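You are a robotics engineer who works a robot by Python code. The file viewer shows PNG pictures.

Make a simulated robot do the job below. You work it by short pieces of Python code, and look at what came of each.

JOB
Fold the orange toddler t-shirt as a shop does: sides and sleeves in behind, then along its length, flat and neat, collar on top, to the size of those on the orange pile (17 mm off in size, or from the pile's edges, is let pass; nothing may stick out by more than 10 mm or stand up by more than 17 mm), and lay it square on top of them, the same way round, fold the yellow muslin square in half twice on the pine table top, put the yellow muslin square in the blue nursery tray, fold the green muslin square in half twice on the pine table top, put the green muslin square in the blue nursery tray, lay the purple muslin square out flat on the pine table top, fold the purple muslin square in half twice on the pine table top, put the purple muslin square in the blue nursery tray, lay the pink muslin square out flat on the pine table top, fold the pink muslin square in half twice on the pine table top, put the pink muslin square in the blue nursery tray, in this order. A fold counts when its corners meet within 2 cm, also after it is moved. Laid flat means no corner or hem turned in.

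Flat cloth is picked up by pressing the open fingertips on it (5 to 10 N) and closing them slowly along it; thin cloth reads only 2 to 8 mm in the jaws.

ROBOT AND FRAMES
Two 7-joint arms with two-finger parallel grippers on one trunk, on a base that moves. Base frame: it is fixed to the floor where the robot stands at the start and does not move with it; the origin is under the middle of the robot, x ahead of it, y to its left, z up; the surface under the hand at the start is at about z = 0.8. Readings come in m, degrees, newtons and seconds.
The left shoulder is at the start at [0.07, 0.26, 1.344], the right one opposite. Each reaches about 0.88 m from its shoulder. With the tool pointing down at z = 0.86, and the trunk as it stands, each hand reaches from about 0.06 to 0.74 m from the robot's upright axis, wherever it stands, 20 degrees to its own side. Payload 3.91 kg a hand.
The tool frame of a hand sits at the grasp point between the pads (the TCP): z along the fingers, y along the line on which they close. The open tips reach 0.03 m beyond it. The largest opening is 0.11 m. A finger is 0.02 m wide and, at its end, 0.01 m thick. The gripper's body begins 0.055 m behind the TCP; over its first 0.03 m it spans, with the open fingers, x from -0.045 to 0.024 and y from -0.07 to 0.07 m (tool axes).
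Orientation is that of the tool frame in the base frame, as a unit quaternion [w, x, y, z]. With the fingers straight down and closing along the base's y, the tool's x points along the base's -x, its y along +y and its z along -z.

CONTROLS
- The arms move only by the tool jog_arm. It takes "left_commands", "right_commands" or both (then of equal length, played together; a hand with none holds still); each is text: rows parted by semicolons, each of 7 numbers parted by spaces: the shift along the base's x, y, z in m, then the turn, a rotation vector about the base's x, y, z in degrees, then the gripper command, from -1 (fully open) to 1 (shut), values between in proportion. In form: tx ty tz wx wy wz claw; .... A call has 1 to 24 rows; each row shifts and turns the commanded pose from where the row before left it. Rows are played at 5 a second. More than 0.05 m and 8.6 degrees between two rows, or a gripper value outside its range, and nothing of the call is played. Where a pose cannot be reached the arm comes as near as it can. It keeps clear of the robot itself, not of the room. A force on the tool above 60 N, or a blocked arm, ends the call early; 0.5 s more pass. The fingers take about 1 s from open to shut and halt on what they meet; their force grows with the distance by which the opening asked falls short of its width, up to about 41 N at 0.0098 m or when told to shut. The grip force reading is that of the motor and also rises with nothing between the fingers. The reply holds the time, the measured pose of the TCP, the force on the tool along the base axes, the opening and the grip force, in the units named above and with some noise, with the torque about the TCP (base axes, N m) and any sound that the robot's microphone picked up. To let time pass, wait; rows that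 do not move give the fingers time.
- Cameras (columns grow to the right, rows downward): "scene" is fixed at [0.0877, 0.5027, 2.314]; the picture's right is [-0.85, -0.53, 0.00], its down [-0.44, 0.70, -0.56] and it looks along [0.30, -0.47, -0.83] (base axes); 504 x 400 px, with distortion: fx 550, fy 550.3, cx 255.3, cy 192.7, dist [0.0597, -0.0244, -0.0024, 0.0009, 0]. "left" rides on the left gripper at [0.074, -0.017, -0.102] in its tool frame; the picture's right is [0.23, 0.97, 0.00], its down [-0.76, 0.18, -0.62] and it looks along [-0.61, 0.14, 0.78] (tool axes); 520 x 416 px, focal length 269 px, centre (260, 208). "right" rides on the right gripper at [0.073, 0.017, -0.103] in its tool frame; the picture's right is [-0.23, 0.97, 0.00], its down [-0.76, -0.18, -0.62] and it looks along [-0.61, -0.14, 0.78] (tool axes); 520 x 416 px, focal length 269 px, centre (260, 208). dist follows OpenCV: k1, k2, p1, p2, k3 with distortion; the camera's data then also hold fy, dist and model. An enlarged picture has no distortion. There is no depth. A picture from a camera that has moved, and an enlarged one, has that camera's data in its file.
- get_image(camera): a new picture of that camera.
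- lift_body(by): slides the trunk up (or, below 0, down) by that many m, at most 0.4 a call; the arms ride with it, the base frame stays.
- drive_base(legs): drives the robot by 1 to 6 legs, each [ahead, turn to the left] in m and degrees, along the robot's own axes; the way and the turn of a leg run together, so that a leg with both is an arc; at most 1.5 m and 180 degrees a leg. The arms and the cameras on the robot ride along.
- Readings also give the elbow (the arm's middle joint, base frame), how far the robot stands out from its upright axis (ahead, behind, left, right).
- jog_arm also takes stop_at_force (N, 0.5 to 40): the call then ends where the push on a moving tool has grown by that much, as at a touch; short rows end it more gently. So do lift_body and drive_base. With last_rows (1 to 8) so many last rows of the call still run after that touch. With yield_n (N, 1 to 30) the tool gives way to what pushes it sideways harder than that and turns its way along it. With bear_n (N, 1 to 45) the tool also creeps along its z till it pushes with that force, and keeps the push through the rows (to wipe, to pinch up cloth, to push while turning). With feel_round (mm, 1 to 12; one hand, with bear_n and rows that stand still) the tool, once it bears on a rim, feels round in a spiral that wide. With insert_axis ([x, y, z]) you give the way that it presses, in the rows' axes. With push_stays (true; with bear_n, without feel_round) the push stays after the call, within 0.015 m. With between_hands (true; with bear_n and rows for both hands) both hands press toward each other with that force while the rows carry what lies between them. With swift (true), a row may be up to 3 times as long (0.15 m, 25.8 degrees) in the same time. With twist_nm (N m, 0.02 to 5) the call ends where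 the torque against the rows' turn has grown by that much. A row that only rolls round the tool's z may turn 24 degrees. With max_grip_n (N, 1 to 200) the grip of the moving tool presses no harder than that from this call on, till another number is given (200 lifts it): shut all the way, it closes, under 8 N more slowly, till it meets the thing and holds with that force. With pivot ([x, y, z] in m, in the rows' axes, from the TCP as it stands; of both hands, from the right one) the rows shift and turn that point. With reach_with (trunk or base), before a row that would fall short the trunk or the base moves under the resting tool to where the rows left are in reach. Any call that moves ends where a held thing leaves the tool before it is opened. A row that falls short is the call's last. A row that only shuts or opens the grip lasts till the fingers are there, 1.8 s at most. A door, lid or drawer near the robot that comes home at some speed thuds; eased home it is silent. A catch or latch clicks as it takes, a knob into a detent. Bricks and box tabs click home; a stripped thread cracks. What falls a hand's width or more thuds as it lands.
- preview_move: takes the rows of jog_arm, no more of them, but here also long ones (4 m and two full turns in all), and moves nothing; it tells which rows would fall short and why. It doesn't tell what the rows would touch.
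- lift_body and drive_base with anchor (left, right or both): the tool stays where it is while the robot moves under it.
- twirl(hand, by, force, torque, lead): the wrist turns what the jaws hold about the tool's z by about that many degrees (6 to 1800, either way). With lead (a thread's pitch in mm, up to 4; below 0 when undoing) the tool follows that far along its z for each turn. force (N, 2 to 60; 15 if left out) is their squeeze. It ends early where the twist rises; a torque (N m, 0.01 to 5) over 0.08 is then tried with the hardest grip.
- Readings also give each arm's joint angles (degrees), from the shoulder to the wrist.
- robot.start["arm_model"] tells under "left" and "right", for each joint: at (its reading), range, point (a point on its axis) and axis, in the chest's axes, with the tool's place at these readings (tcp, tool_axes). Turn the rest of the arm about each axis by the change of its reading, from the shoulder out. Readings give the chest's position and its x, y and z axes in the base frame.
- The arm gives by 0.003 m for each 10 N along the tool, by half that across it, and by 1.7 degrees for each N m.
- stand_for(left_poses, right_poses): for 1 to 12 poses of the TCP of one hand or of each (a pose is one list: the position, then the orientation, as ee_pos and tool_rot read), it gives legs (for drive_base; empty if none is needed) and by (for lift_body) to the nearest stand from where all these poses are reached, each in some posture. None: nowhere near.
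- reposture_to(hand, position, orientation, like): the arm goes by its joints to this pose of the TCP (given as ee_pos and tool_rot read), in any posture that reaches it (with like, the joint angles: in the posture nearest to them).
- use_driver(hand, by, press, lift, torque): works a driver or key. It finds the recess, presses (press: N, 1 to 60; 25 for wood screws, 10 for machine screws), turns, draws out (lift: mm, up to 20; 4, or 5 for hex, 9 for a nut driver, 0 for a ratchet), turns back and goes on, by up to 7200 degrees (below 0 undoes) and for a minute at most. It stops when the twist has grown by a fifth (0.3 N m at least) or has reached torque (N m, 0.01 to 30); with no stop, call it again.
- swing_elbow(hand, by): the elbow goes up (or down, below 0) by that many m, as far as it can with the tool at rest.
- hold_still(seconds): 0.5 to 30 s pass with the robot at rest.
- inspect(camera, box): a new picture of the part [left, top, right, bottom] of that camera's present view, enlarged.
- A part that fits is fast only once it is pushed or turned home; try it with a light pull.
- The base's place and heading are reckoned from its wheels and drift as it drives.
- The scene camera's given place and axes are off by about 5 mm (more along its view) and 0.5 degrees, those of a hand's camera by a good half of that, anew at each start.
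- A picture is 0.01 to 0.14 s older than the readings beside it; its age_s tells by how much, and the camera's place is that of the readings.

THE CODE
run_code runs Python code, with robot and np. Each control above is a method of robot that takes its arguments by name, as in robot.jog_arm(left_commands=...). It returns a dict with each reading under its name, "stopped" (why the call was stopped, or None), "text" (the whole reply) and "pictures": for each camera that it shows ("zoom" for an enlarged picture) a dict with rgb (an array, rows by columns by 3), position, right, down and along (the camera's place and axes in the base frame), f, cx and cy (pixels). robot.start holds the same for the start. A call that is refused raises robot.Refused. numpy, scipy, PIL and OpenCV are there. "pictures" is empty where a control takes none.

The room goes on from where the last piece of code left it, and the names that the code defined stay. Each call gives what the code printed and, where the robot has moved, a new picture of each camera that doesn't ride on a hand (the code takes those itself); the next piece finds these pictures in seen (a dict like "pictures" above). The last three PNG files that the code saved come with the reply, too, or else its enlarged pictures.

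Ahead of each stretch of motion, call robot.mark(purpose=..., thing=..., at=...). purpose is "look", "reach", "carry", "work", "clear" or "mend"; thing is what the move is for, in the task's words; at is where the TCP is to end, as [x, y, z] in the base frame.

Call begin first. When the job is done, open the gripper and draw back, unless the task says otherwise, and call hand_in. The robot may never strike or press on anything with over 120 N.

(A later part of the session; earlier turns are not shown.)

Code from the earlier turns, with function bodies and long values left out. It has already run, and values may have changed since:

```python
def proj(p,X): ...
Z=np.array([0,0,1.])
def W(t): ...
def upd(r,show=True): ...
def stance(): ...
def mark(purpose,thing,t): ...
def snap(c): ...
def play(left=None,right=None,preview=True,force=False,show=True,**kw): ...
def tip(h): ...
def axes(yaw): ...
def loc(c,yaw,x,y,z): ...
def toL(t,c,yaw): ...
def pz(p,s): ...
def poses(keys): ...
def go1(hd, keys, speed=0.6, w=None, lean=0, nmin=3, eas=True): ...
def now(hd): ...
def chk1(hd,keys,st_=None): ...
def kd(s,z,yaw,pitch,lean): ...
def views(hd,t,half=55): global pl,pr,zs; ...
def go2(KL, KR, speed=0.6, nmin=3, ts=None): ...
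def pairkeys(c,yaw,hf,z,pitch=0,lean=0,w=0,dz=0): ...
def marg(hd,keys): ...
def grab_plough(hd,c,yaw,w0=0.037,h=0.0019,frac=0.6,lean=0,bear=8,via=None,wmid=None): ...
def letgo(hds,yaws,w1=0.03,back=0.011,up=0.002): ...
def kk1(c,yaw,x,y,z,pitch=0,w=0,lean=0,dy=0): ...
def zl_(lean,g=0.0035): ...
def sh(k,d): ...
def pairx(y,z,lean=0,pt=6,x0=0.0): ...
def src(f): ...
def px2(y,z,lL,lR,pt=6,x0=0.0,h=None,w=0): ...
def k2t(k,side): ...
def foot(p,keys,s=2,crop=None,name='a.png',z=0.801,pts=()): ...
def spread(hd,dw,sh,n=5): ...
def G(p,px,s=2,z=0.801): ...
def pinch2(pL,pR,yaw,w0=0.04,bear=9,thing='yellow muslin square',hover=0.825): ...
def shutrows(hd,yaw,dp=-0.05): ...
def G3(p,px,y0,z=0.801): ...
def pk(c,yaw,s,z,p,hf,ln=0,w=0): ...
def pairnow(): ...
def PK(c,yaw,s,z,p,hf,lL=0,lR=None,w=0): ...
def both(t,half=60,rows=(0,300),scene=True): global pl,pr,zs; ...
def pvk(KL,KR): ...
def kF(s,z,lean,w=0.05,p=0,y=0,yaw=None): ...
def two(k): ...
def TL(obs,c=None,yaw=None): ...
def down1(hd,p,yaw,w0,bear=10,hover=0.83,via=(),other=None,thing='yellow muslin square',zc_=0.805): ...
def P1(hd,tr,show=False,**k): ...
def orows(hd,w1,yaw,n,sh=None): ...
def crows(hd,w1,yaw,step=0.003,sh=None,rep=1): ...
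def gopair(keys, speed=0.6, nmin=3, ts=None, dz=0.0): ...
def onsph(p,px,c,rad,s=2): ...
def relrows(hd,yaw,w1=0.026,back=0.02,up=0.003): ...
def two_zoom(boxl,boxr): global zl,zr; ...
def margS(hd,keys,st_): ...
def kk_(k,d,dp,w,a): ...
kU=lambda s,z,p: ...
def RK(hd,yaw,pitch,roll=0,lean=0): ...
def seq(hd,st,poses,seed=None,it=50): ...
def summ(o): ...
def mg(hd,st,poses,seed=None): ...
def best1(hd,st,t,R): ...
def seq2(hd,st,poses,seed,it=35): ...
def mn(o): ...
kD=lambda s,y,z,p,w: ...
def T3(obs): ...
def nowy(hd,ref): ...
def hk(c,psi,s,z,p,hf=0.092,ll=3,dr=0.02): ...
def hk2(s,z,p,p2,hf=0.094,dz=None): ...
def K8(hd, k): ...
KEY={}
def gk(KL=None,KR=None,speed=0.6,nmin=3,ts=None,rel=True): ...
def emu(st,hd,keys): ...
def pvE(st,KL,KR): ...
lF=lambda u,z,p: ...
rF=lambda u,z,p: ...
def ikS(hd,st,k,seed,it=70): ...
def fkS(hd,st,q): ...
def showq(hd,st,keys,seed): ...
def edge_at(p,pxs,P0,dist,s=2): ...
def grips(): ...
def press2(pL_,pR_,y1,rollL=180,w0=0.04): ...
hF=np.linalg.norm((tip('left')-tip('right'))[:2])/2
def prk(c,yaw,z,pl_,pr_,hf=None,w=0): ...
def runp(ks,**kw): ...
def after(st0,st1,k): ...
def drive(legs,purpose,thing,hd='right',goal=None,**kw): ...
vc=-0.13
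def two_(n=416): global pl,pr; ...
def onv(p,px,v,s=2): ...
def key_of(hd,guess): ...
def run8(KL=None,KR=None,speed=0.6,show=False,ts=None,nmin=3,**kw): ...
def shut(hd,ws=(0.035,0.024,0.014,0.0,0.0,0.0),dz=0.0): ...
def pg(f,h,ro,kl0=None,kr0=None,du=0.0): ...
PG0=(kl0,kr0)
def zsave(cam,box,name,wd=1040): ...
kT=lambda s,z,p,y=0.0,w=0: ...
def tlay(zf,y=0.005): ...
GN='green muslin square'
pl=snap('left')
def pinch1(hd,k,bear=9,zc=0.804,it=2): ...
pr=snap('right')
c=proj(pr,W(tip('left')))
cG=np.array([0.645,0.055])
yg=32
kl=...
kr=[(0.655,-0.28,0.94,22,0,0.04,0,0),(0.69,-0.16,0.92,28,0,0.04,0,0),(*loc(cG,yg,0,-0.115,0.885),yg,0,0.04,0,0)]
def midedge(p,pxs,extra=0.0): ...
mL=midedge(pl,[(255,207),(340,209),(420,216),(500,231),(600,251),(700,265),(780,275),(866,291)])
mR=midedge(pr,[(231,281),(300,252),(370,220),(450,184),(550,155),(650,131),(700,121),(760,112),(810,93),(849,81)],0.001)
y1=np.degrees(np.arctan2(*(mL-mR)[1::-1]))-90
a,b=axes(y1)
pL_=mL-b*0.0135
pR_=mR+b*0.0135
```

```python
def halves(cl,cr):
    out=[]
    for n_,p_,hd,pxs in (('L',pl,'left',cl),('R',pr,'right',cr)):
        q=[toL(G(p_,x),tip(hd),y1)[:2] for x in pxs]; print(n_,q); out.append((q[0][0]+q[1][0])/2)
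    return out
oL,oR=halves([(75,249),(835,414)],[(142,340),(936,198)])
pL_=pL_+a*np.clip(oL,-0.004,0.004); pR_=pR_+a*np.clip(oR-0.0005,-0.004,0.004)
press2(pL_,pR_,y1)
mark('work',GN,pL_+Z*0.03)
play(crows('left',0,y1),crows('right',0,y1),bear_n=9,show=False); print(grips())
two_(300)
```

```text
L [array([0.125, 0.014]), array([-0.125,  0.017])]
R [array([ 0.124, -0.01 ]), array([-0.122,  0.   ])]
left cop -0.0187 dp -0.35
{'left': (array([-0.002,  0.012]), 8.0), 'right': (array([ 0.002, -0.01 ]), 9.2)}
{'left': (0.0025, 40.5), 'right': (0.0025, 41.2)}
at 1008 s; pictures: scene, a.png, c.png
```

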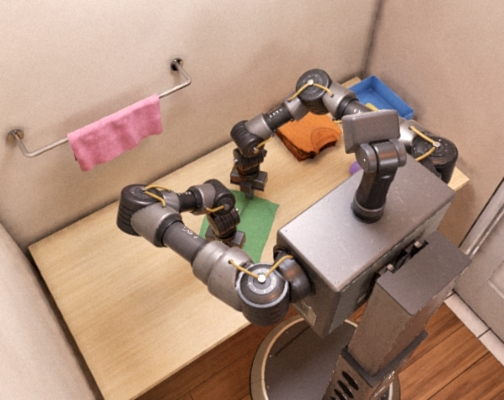

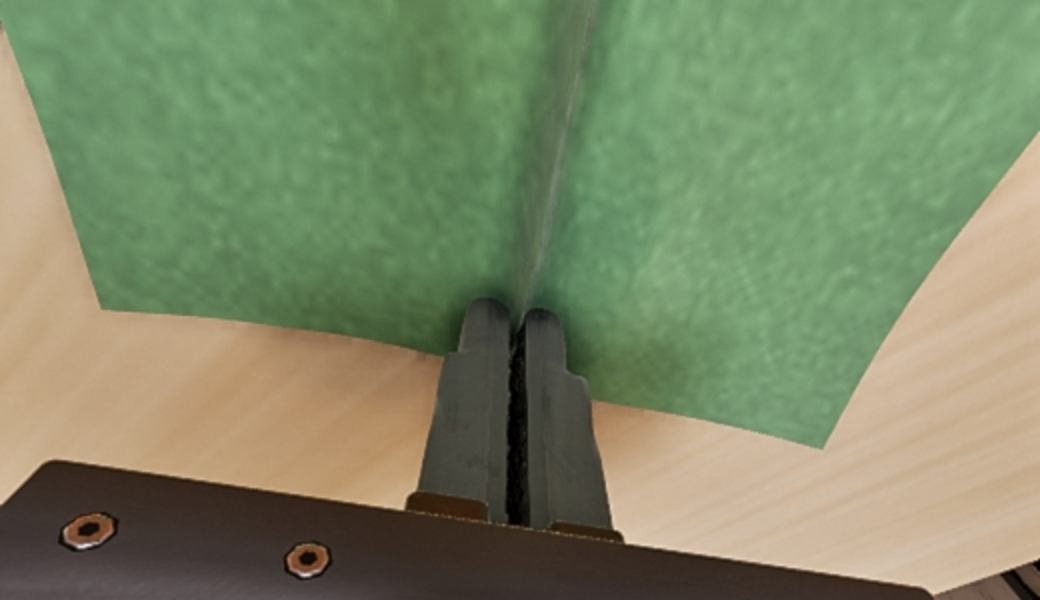

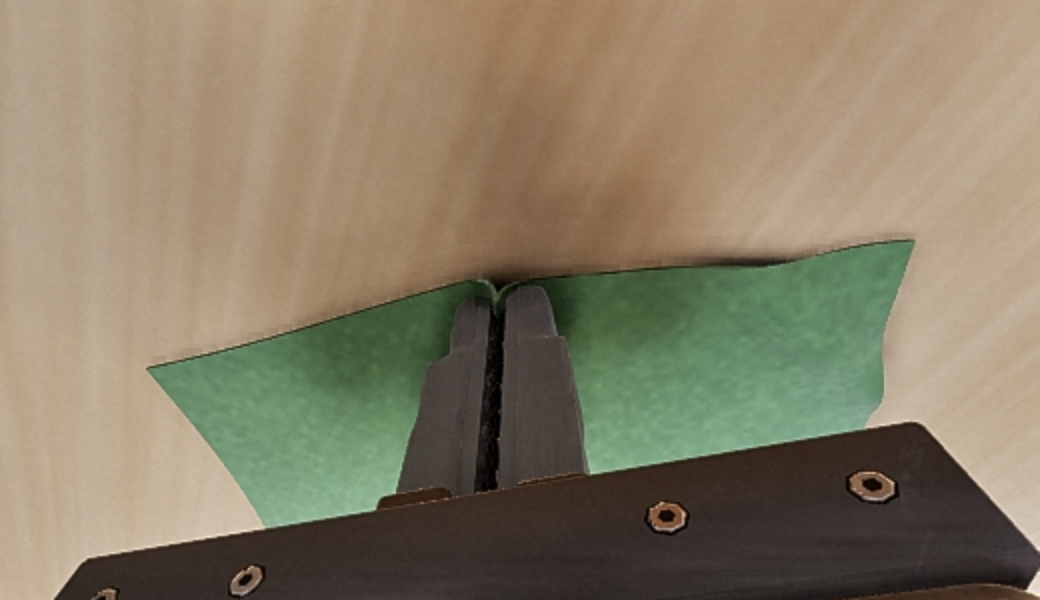

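```python
halves([(101,308),(823,449)],[(147,368),(915,240)])
def liftback(thing):
    global hF
    hF=np.linalg.norm((tip('left')-tip('right'))[:2])/2; c1=(tip('left')+tip('right'))/2; print('hF',hF)
    KEY['left']=(*tip('left'),y1,0,0,0,180); KEY['right']=(*tip('right'),y1,0,0,0,0)
    s0=stance(); dth=-30.35-s0[2]; ch=-0.147*np.sinc(np.radians(dth)/2/np.pi); am=np.radians(s0[2]+dth/2); s1=(s0[0]+ch*np.cos(am),s0[1]+ch*np.sin(am),-30.35,s0[3]); print(np.round(s1,3))
    g=after(s1,s0,(0.345,-0.14,0.94,-0.6)); cm=(c1[:2]+np.array(g[:2]))/2
    ks=[prk(c1,y1,0.83,0,0),prk(c1[:2]*0.92+np.array(g[:2])*0.08,y1+0.1*(g[3]-y1),0.89,-3,-2),prk(cm,(y1+g[3])/2,0.94,-13,-7),prk(g,g[3],0.94,-25,-13)]
    mark('work',thing,np.array(ks[-1][0][:3])+Z*0.03)
    if runp(ks,speed=0.55) is None: return
    print(grips())
    drive([[-0.147,float(dth)]],'work',thing,goal=s1); print(tip('left'),tip('right'),grips())
    two_(300)
liftback(GN)
```

```text
L [array([0.105, 0.015]), array([-0.108,  0.018])]
R [array([ 0.107, -0.01 ]), array([-0.104, -0.001])]
hF 0.11239294873028718
[  0.051  -0.004 -30.35    1.268]
{'left': (0.0023, 40.7), 'right': (0.0025, 41.2)}
t=1013.3 stance [  0.05   -0.004 -30.668   1.268]
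  l p [ 0.357 -0.029  0.964] z [-0.43  0.01 -0.9 ] x [-0.02 -1.   -0.  ] w 0.0025 g 41.0 F [ 0.5 -1.5 -0.5] q [  92   28 -110  137  -57    6  -44] elb [0.62 0.14 1.27]
  r p [ 0.347 -0.254  0.965] z [-0.22  0.01 -0.98] x [-0.02 -1.   -0.  ] w 0.0025 g 41.2 F [-0.5  1.1 -0.3] q [  99    4 -112  111  -70   14   76] elb [ 0.3  -0.45  1.32]
None
[ 0.344 -0.028  0.936] [ 0.341 -0.254  0.936] {'left': (0.0025, 41.0), 'right': (0.0025, 41.2)}
at 1013 s; pictures: scene, a.png, c.png
```

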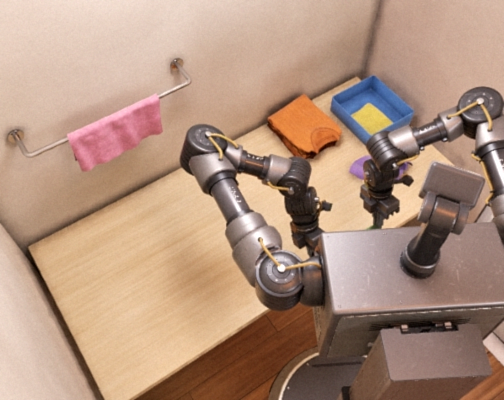

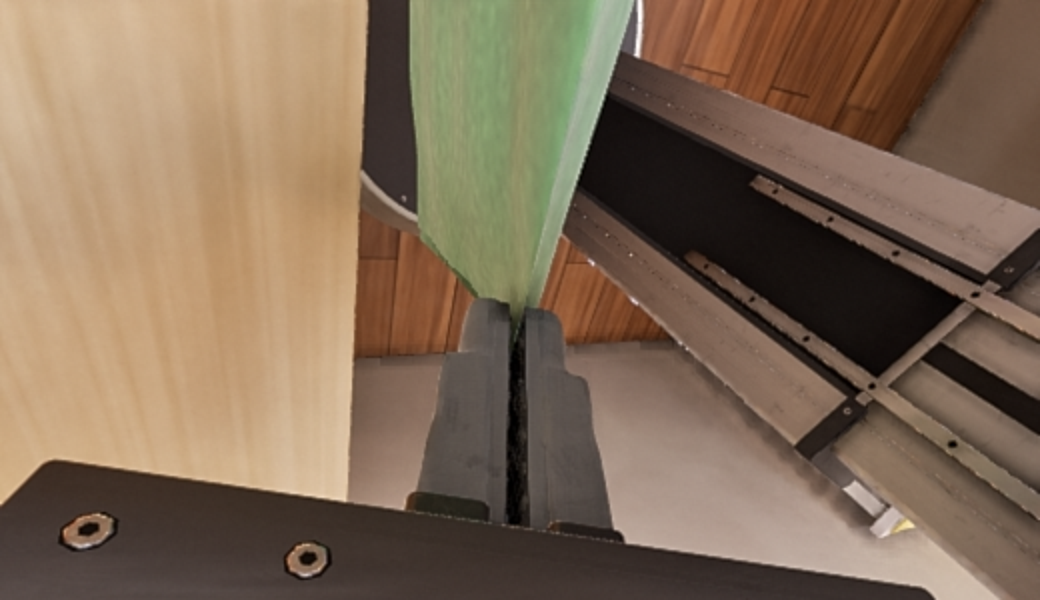

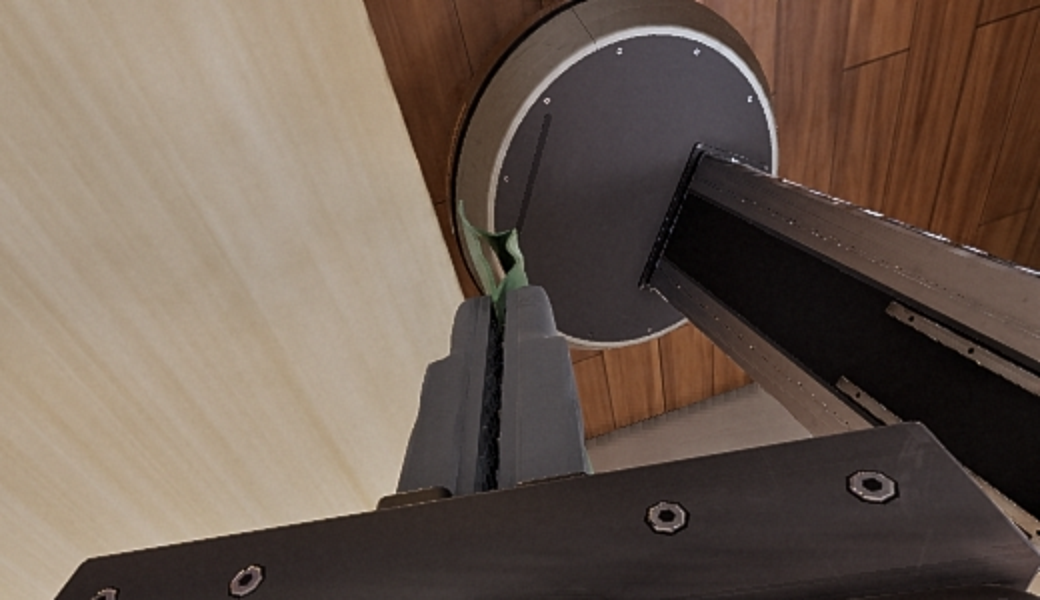

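```python
def edgefit(lp,rp):
    E=np.array([G(pl,x,2,0.80) for x in lp]+[G(pr,x,2,0.80) for x in rp]); c=np.polyfit(E[:,1],E[:,0],1); print(E[:,:2].round(4).tolist()); return np.polyval(c,-0.13)+0.002,-np.degrees(np.arctan(c[0]))
uE,ye=edgefit([(368,10),(360,200),(349,480)],[(364,5),(412,140),(462,290)]); print(uE,ye)
print('hem',G(pl,(420,232),2,0.83).round(3),G(pl,(410,50),2,0.83).round(3),G(pr,(460,200),2,0.83).round(3))
hF-=0.001
def comb(thing,fl,extraR=0.003):
    e=uE+fl-0.021; d=fl-0.104
    ks=[prk((uE-0.024,vc-0.005),ye,0.91+d,-28,-14),prk((uE-0.028,vc),ye,0.875+d,-30,-15),prk((uE+0.006,vc),ye,0.872+d,-35,-16),prk((uE+0.04+d/2,vc),ye,0.86+d/2,-40,-17),prk((e-0.02,vc),ye,0.836,-44,-18),prk((e-0.007,vc),ye,0.816,-45,-18)]
    l_,r_=prk((e,vc),ye,0.810,-45,-18); ks.append((l_,(r_[0]+extraR,*r_[1:])))
    mark('work',thing,np.array(l_[:3])+Z*0.02); runp(ks,speed=0.35,show=True); print(grips())
comb(GN,0.106)
two_(300)
```

```text
[[0.3513, -0.0825], [0.3521, -0.0131], [0.3539, 0.1689], [0.3502, -0.3327], [0.3497, -0.2838], [0.3507, -0.2103]]
0.353288970034066 -0.4505041243771297
hem [ 0.334 -0.012  0.83 ] [ 0.344 -0.076  0.83 ] [ 0.339 -0.261  0.83 ]
t=1018.0 stance [  0.051  -0.003 -30.671   1.267]
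  l p [ 0.461 -0.019  0.831] z [-0.71  0.01 -0.71] x [-0.01 -1.   -0.  ] w 0.0025 g 40.6 F [ 0.3 -0.5 -0.3] q [  78   31 -120   93  -54   33  -89] elb [0.61 0.17 1.18]
  r p [ 0.45  -0.241  0.839] z [-0.3   0.   -0.95] x [-0.01 -1.    0.  ] w 0.0025 g 41.5 F [-0.4  0.4 -0.3] q [  85  -15 -126   63  -68   24   49] elb [ 0.35 -0.34  1.22]
{'left': (0.0025, 40.6), 'right': (0.0025, 41.5)}
at 1018 s; pictures: scene, a.png, c.png
```

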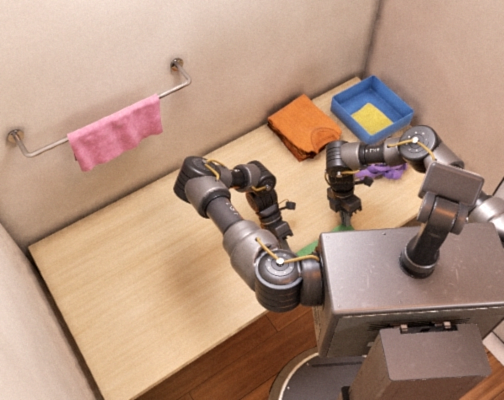

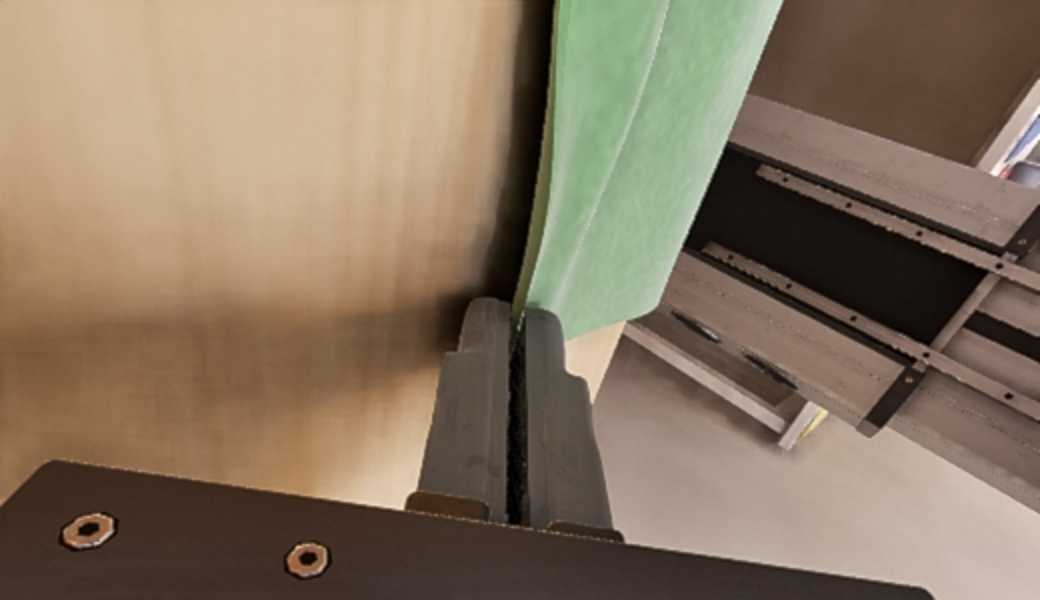

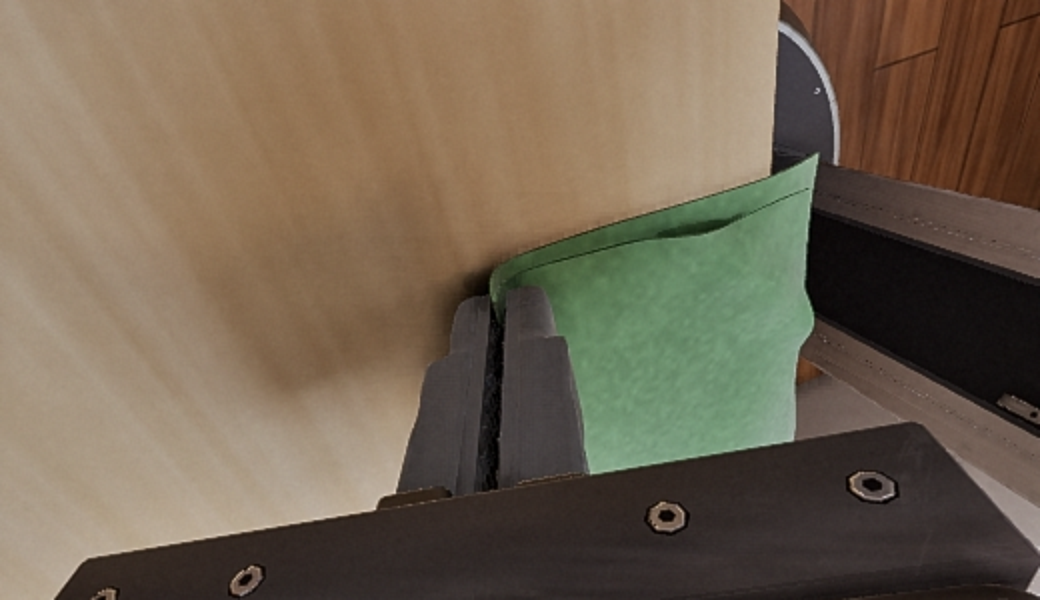

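```python
print('B bottom',[G(pr,(819,152),2,z_).round(4) for z_ in (0.80,0.793)],'B top',[G(pr,(808,189),2,z_).round(4) for z_ in (0.803,0.797)],'edge',G(pr,(772,176),2,0.801).round(4),G(pr,(772,203),2,0.803).round(4))
prB=pr
def swing(thing,vA):
    mark('reach',thing,np.array([0.29,vA-0.04,0.81]))
    P1('right',relrows('right',0,w1=0.028,back=0.016,up=0.005))
    t=tip('right'); KEY['right']=(*t,70,0,0.028,0,70)
    ks=[(t[0]+0.002,t[1],0.84,70,0,0.03,0,70),(0.425,t[1]+0.003,0.872,70,10,0.032,0,68),(0.37,vc-0.10,0.885,70,30,0.035,0,65),(0.315,vc-0.05,0.87,65,60,0.04,0,50),(0.29,vc+0.03,0.83,45,80,0.045,0,25),(0.30,vA-0.035,0.808,24,82,0.05,0,10)]
    run8(None,ks,speed=0.8,show=True)
swing(GN,-0.016); two_(330)
zA=zsave('right',(220,60,340,180),'b.png')
```

```text
B bottom [array([ 0.336, -0.254,  0.8  ]), array([ 0.33 , -0.251,  0.793])] B top [array([ 0.341, -0.245,  0.803]), array([ 0.336, -0.242,  0.797])] edge [ 0.353 -0.252  0.801] [ 0.354 -0.245  0.803]
t=1026.6 stance [  0.051  -0.003 -30.676   1.268]
  l p [ 0.461 -0.018  0.831] z [-0.71  0.01 -0.71] x [-0.01 -1.   -0.  ] w 0.0025 g 40.8 F [ 0.4 -0.6 -0.6] q [  78   31 -120   93  -54   33  -89] elb [0.61 0.17 1.18]
  r p [ 0.273 -0.063  0.812] z [ 0.9   0.4  -0.15] x [ 0.38 -0.91 -0.17] w 0.0492 g 0.1 F [-0.   0.5 -0.4] q [  10   22 -107  105   50   -6  -71] elb [-0.03 -0.39  0.91]
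at 1027 s; pictures: scene, a.png, c.png, b.png
```

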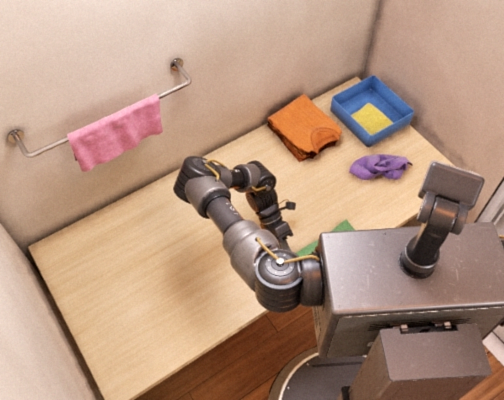

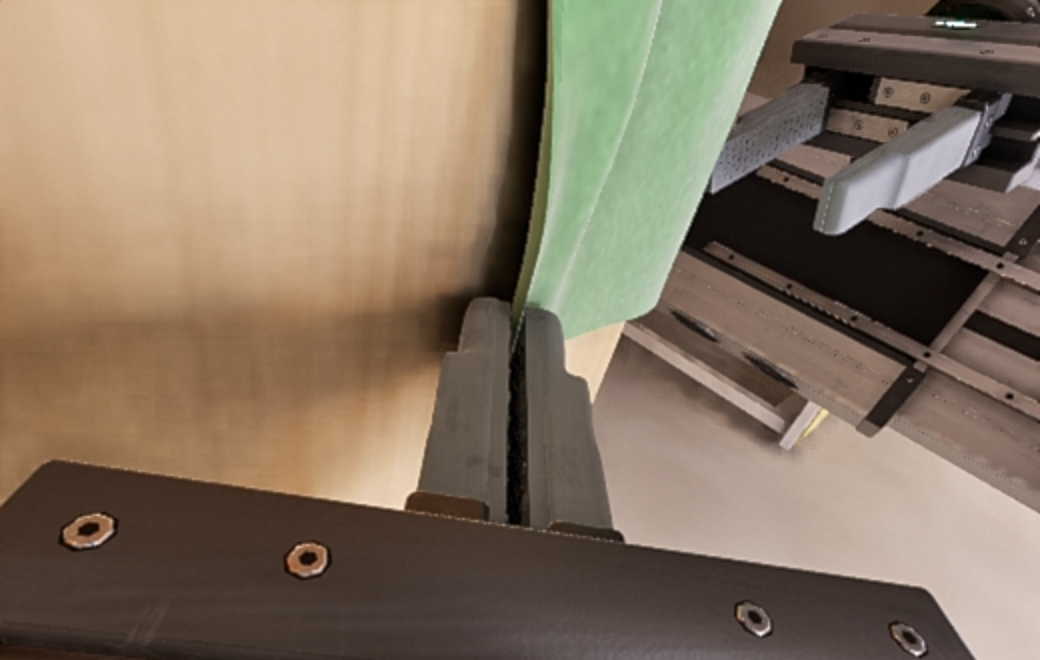

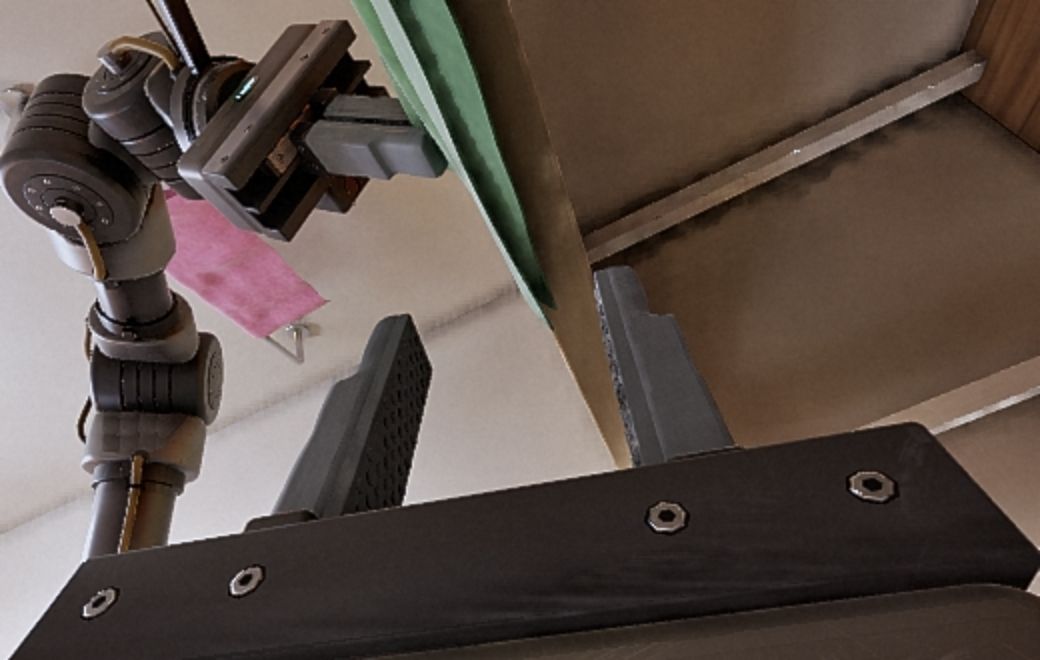

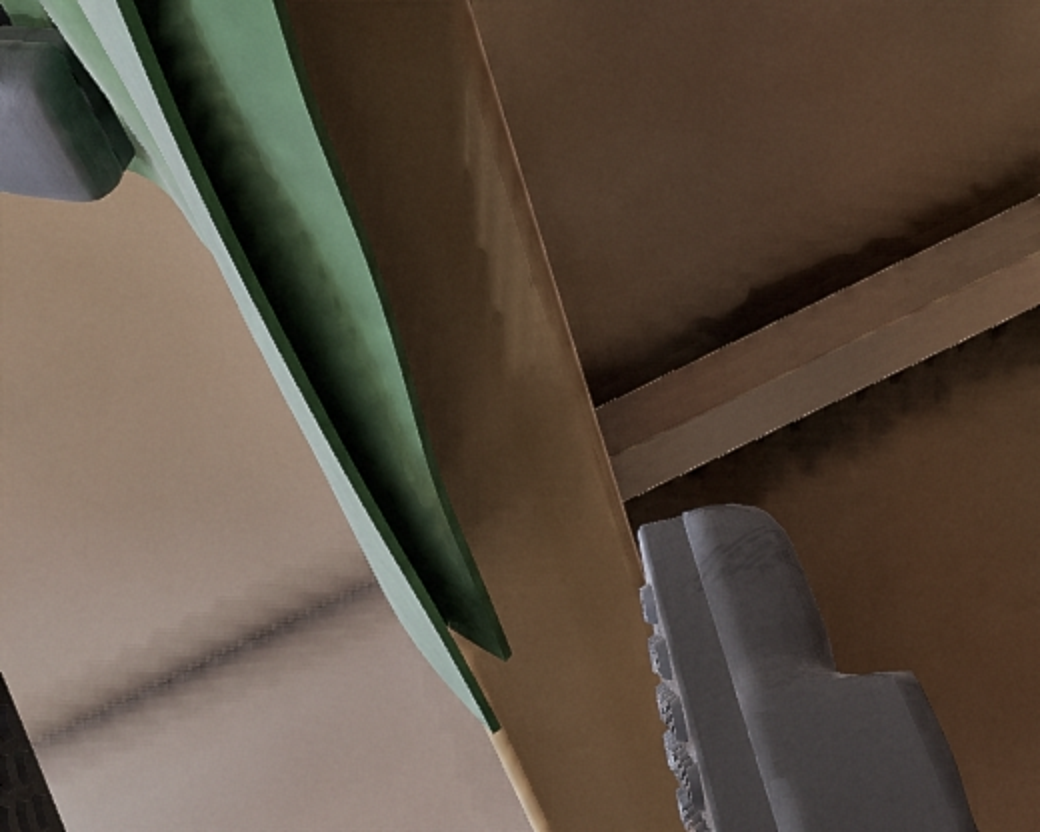

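```python
At,e=T3([(zA,(496,731),2),(pl,(657,308),2)]); print('top',At,e)
for v_ in (-0.005,-0.01,-0.015): print(onv(zA,(509,659),v_).round(4))
def toA(vA,thing):
    ks=[(0.322,vA-0.005,0.803,11,82,0.05,0,0),(uE-0.005,vA,0.803,8,82,0.05,0,0)]
    mark('reach',thing,K8('right',ks[-1])[0]); run8(None,ks,speed=0.5,show=True)
toA(At[1]-0.015,GN); zA0=zA
two_(330); zA=zsave('right',(200,90,330,220),'b.png')
```

```text
top [0.332 0.001 0.799] [0.001 0.001]
[ 0.337 -0.005  0.794]
[ 0.333 -0.01   0.794]
[ 0.329 -0.015  0.794]
t=1028.4 stance [  0.051  -0.003 -30.676   1.268]
  l p [ 0.461 -0.018  0.831] z [-0.71  0.01 -0.71] x [-0.01 -1.   -0.  ] w 0.0025 g 40.6 F [ 0.4 -0.6 -0.4] q [  78   31 -120   93  -54   33  -89] elb [0.61 0.17 1.18]
  r p [ 0.319 -0.018  0.807] z [ 0.98  0.14 -0.13] x [ 0.14 -0.99 -0.  ] w 0.0492 g 0.0 F [ 0.1  0.  -0.2] q [   1    6 -100   90   61   -5  -85] elb [-0.02 -0.27  0.89]
at 1028 s; pictures: scene, a.png, c.png, b.png
```

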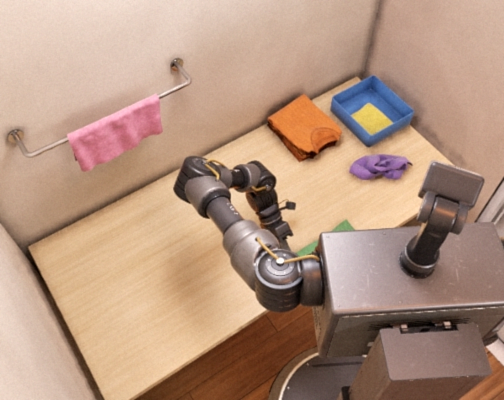

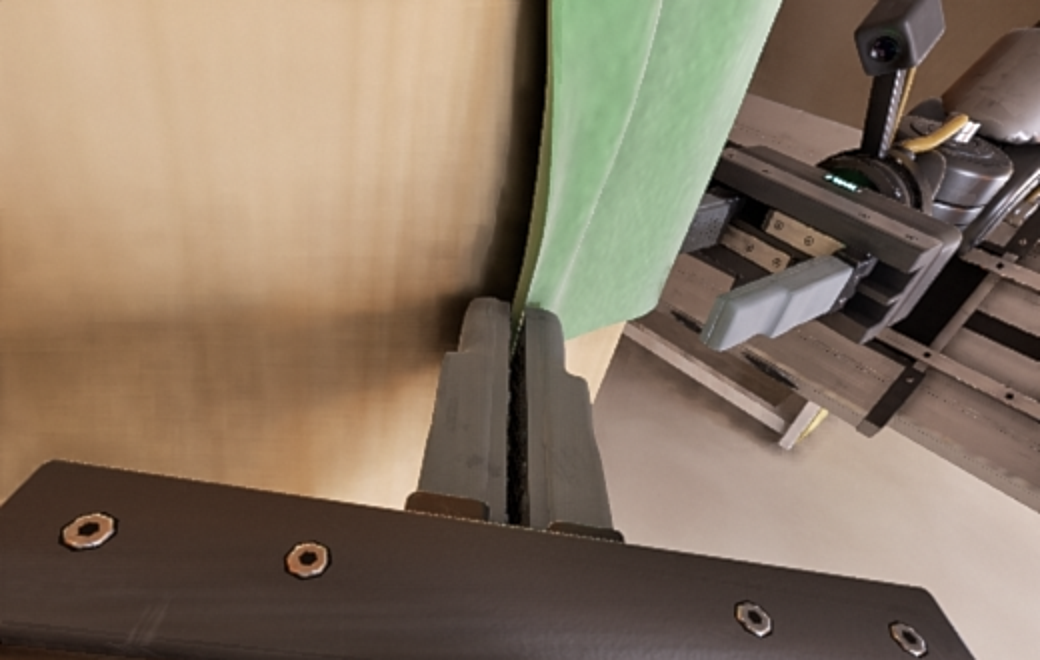

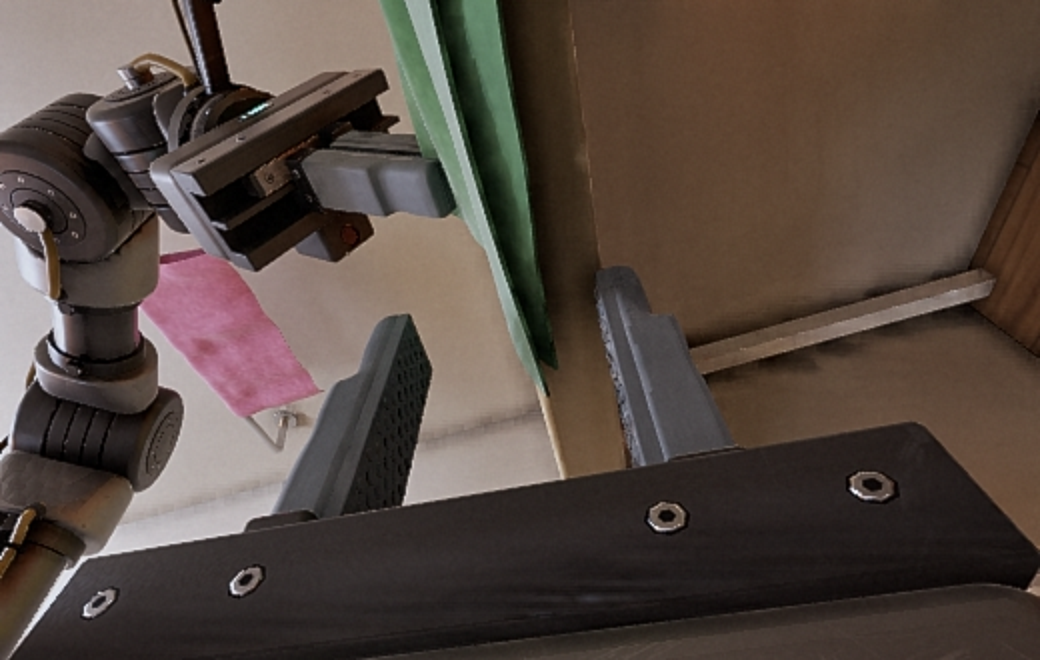

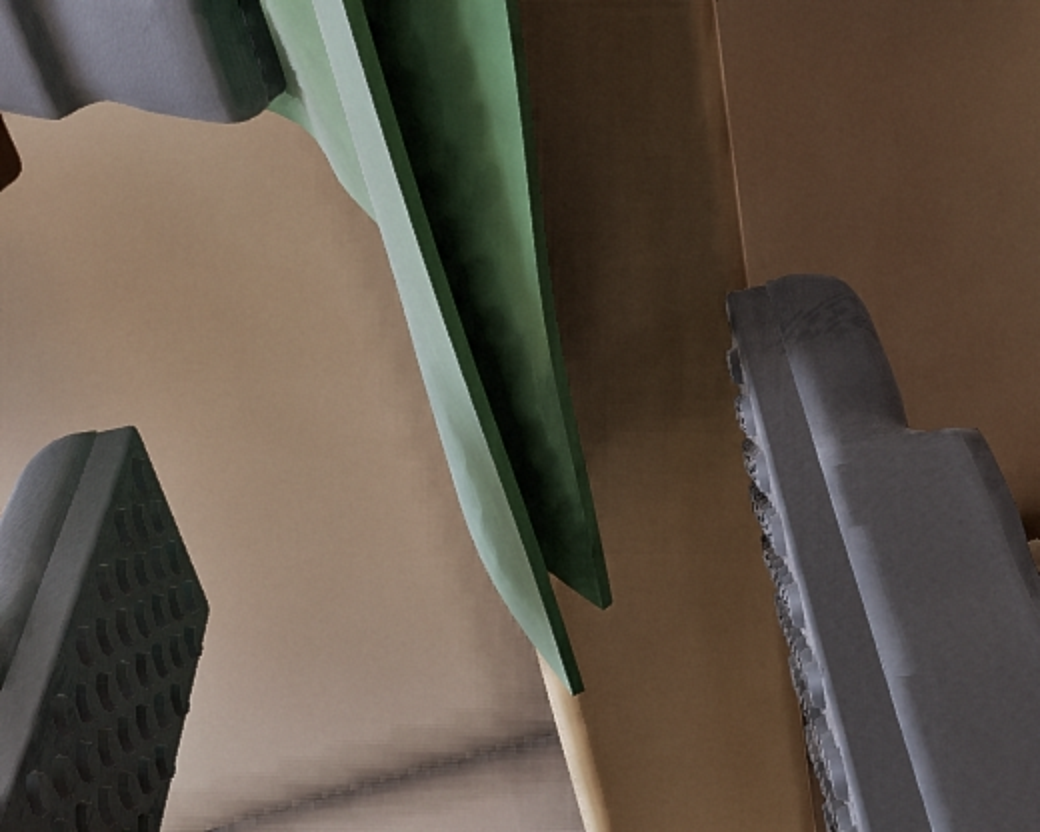

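```python
A3=T3([(zA0,(496,731),2),(zA,(578,693),2)]); A4=T3([(zA0,(509,659),2),(zA,(607,606),2)]); print(A3,A4,tip('right').round(4))
Arel=(A3[0]+A4[0])/2-tip('right'); print(Arel)
vBl,vBr=-0.241,-0.238
def page(thing):
    global PG0
    mark('work',thing,np.array([0.318,vBr,0.83])); r=shut('right',dz=-0.001)
    if r['right_grip_width']<0.002: return
    PG0=(KEY['left'],KEY['right'])
    ks=[pg(0.06,0.027,30),pg(0.25,0.069,70),pg(0.5,0.099,100),pg(0.75,0.071,130),pg(0.92,0.04,156)]
    runp(ks,speed=0.7,show=True); print(grips())
page(GN); two_(300); zB=zsave('right',(115,110,245,214),'b.png')
```

```text
(array([0.333, 0.001, 0.798]), array([0., 0.])) (array([ 0.338, -0.003,  0.794]), array([0., 0.])) [ 0.348 -0.014  0.803]
[-0.013  0.013 -0.007]
{'left': (0.0025, 40.7), 'right': (0.0027, 41.3)} [ 0.1 -0.1  0. ]
t=1038.1 stance [  0.051  -0.004 -30.671   1.268]
  l p [ 0.458 -0.223  0.866] z [-0.74  0.   -0.68] x [ 0.28  0.91 -0.3 ] w 0.0025 g 40.6 F [ 0.1 -0.4 -0.4] q [  76    0 -111   52  -71   49   58] elb [ 0.54 -0.02  1.17]
  r p [ 0.318 -0.217  0.846] z [ 0.98 -0.11 -0.14] x [ 0.05  0.91 -0.4 ] w 0.0027 g 41.4 F [ 0.1  0.  -0.2] q [ -5  23 -77 112  54  -8  67] elb [-0.1  -0.36  0.91]
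{'left': (0.0025, 40.6), 'right': (0.0027, 41.4)}
at 1038 s; pictures: scene, a.png, c.png, b.png
```

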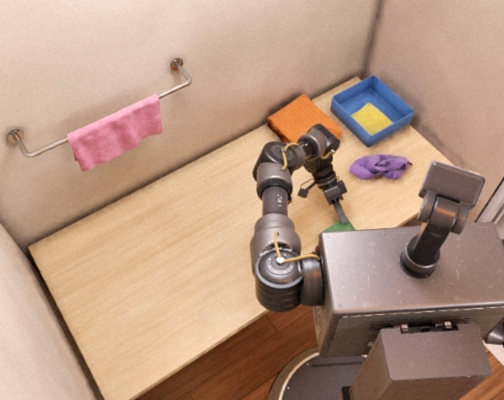

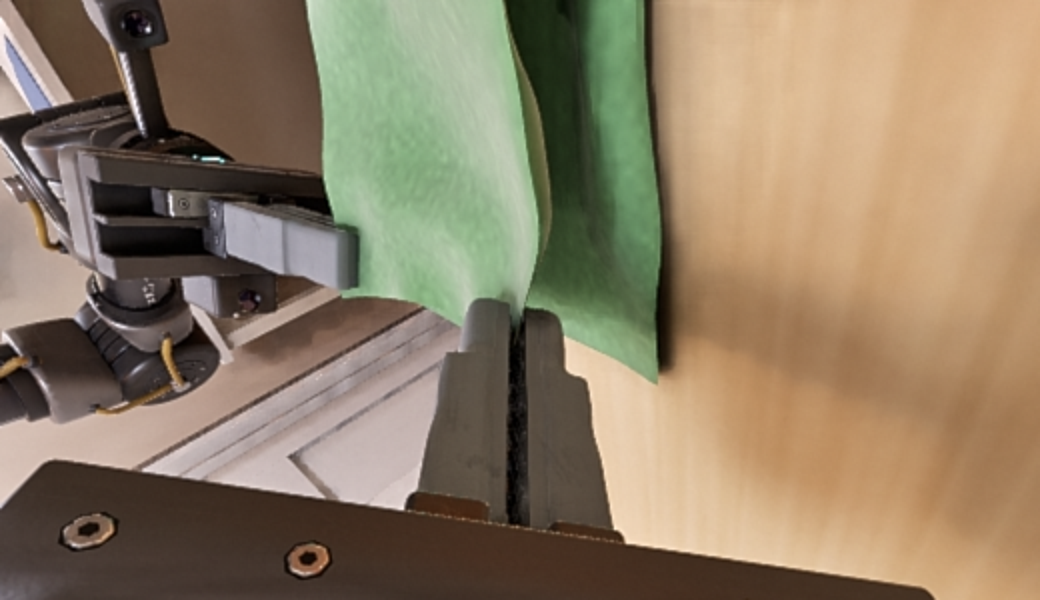

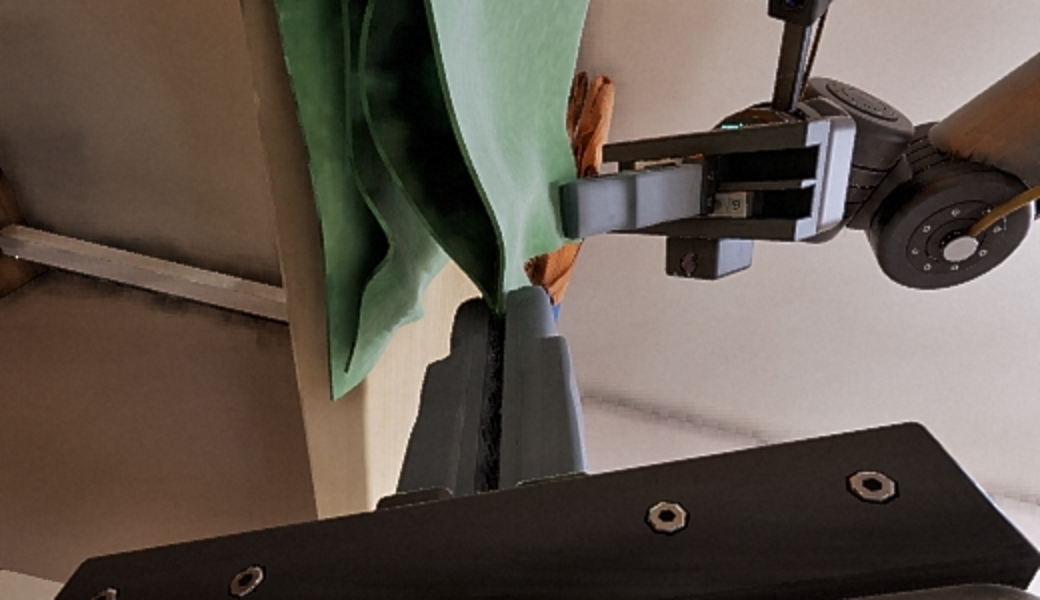

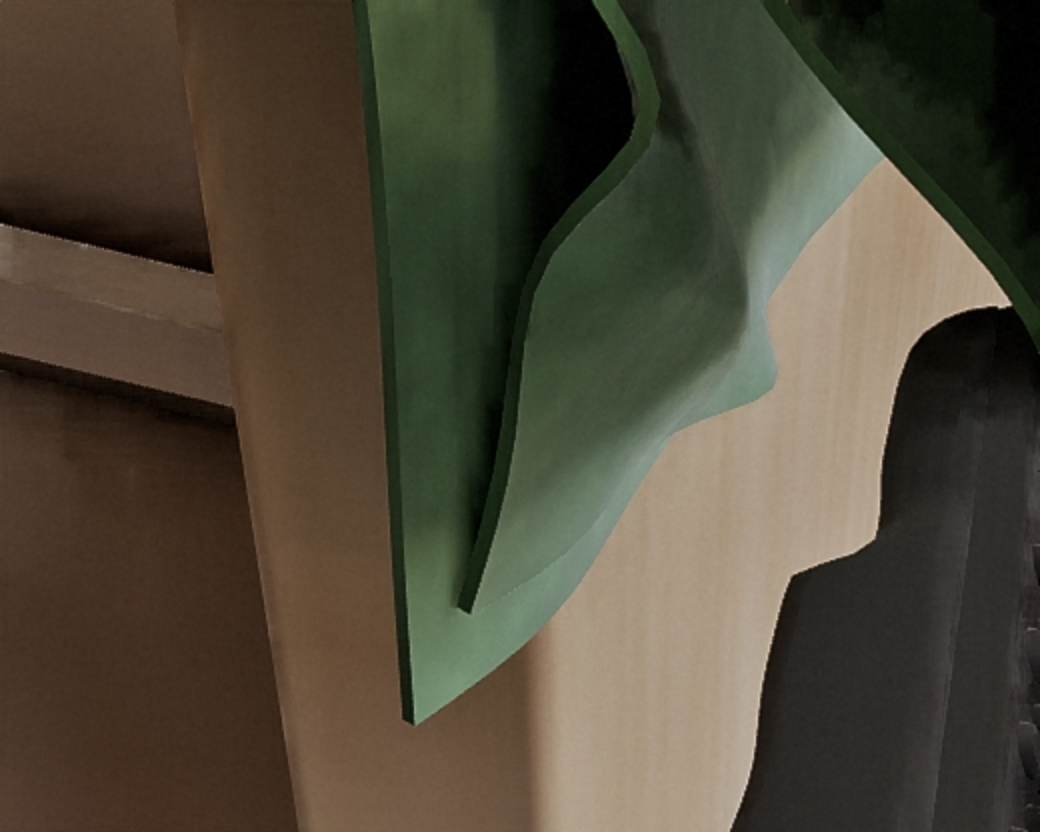

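```python
B1=T3([(prB,(819,152),2),(zB,(409,722),2)]); B2=T3([(prB,(808,189),2),(zB,(466,611),2)]); print(B1,B2)
Ds=G(pl,(657,384),2,0.811); print('spine end',Ds.round(4))
Bm=(B1[0]+B2[0])/2
def setdown(Bm,Arel,Ds):
    kr=(Bm[0]-Arel[0],Bm[1]+Arel[1]-0.001,0.821,-8,82,0,0,178); kl=(np.clip(Ds[0]-0.017,kr[0]+0.08,kr[0]+PG0[0][0]-PG0[1][0]),Ds[1]+0.0125,0.821,ye,-45,0,0,2); print(np.round(kl,4),np.round(kr,4))
    run8([(kl[0]+0.001,kl[1]+0.004,0.832,ye,-46,0,0,12),kl],[(kr[0],kr[1]+0.006,0.831,-7.5,82,0,0,168),kr],speed=0.45)
if B1[1].max()<0.003 and B2[1].max()<0.003: setdown(Bm,Arel,Ds)
two_(300)
```

```text
(array([ 0.334, -0.252,  0.797]), array([0.001, 0.001])) (array([ 0.339, -0.243,  0.799]), array([0., 0.]))
spine end [ 0.458 -0.25   0.811]
[  0.44   -0.238   0.821  -0.451 -45.      0.      0.      2.   ] [  0.349  -0.236   0.821  -8.     82.      0.      0.    178.   ]
at 1040 s; pictures: scene, a.png, c.png
```

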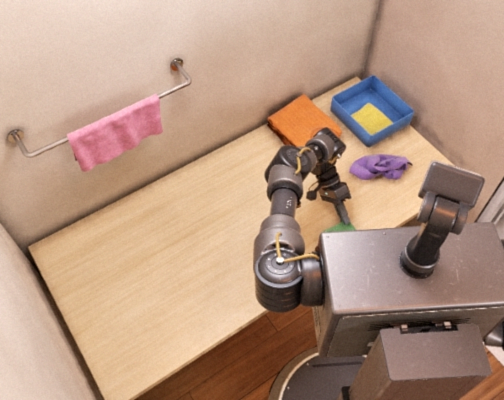

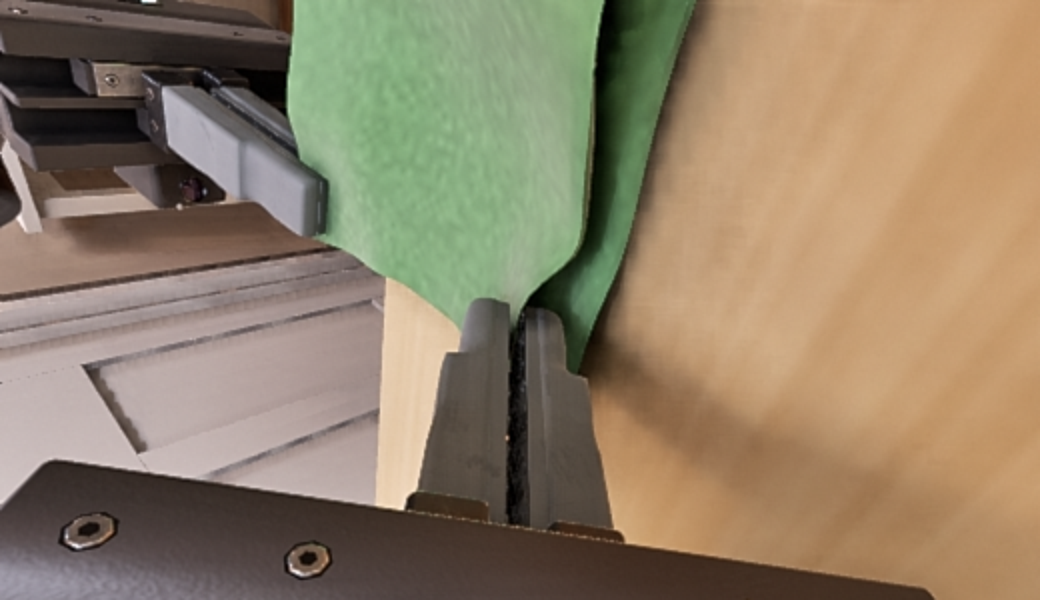

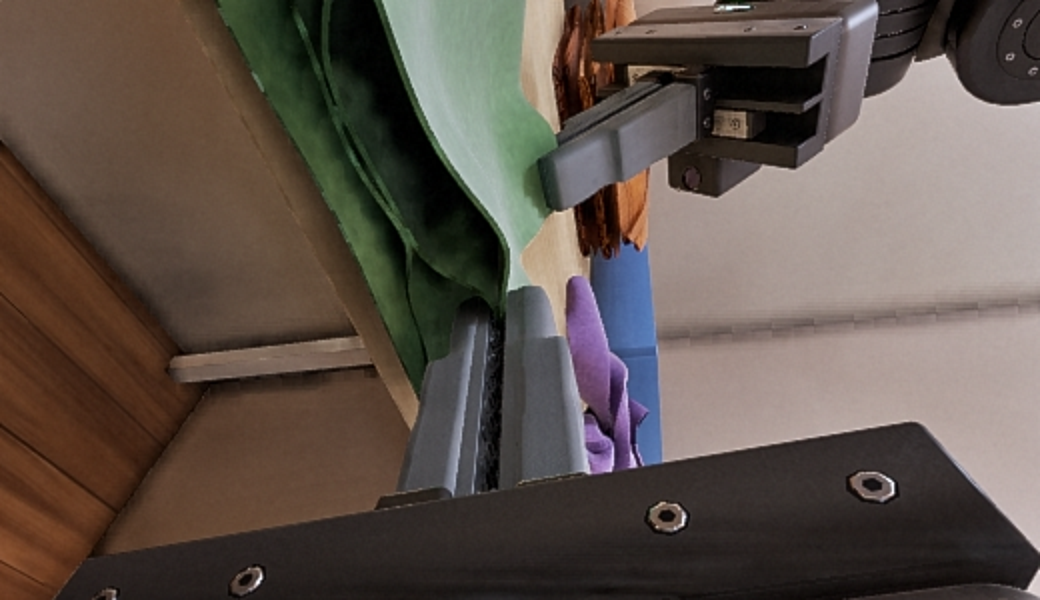

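```python
def letgo(thing):
    global zA,zB
    mark('clear',thing,np.array([0.49,-0.2,0.92]))
    P1('left',relrows('left',0,w1=0.024,back=0.018,up=0.004)); KEY['left']=(*tip('left'),ye,-45,0.024,0,2); t=tip('left'); k=KEY['right']
    P1('right',[K8('right',(k[0],k[1],k[2]+dz,k[3],k[4],w,0,k[7])) for w,dz in ((0.012,0.003),(0.018,0.005),(0.018,0.005))]); KEY['right']=(k[0],k[1],k[2]+0.005,k[3],k[4],0.018,0,k[7])
    run8([(t[0]+0.016,t[1]+0.003,0.852,ye,-42,0.03,0,2),(0.47,t[1]+0.02,0.89,ye,-36,0.03,0,0),(0.445,t[1]+0.04,0.915,ye,-28,0.03,0,0)],
         [(k[0]-0.02,k[1]+0.002,0.826,-5,82,0.02,0,178),(k[0]-0.04,k[1]-0.007,0.82,8,83,0.035,0,180),(0.30,k[1]-0.03,0.805,28,84,0.055,0,180)],speed=0.5)
    upd(robot.hold_still(seconds=1.5),show=False)
    two_(300); zA=zsave('right',(205,80,315,168),'b.png')
letgo(GN)
```

```text
at 1047 s; pictures: scene, a.png, c.png, b.png
```

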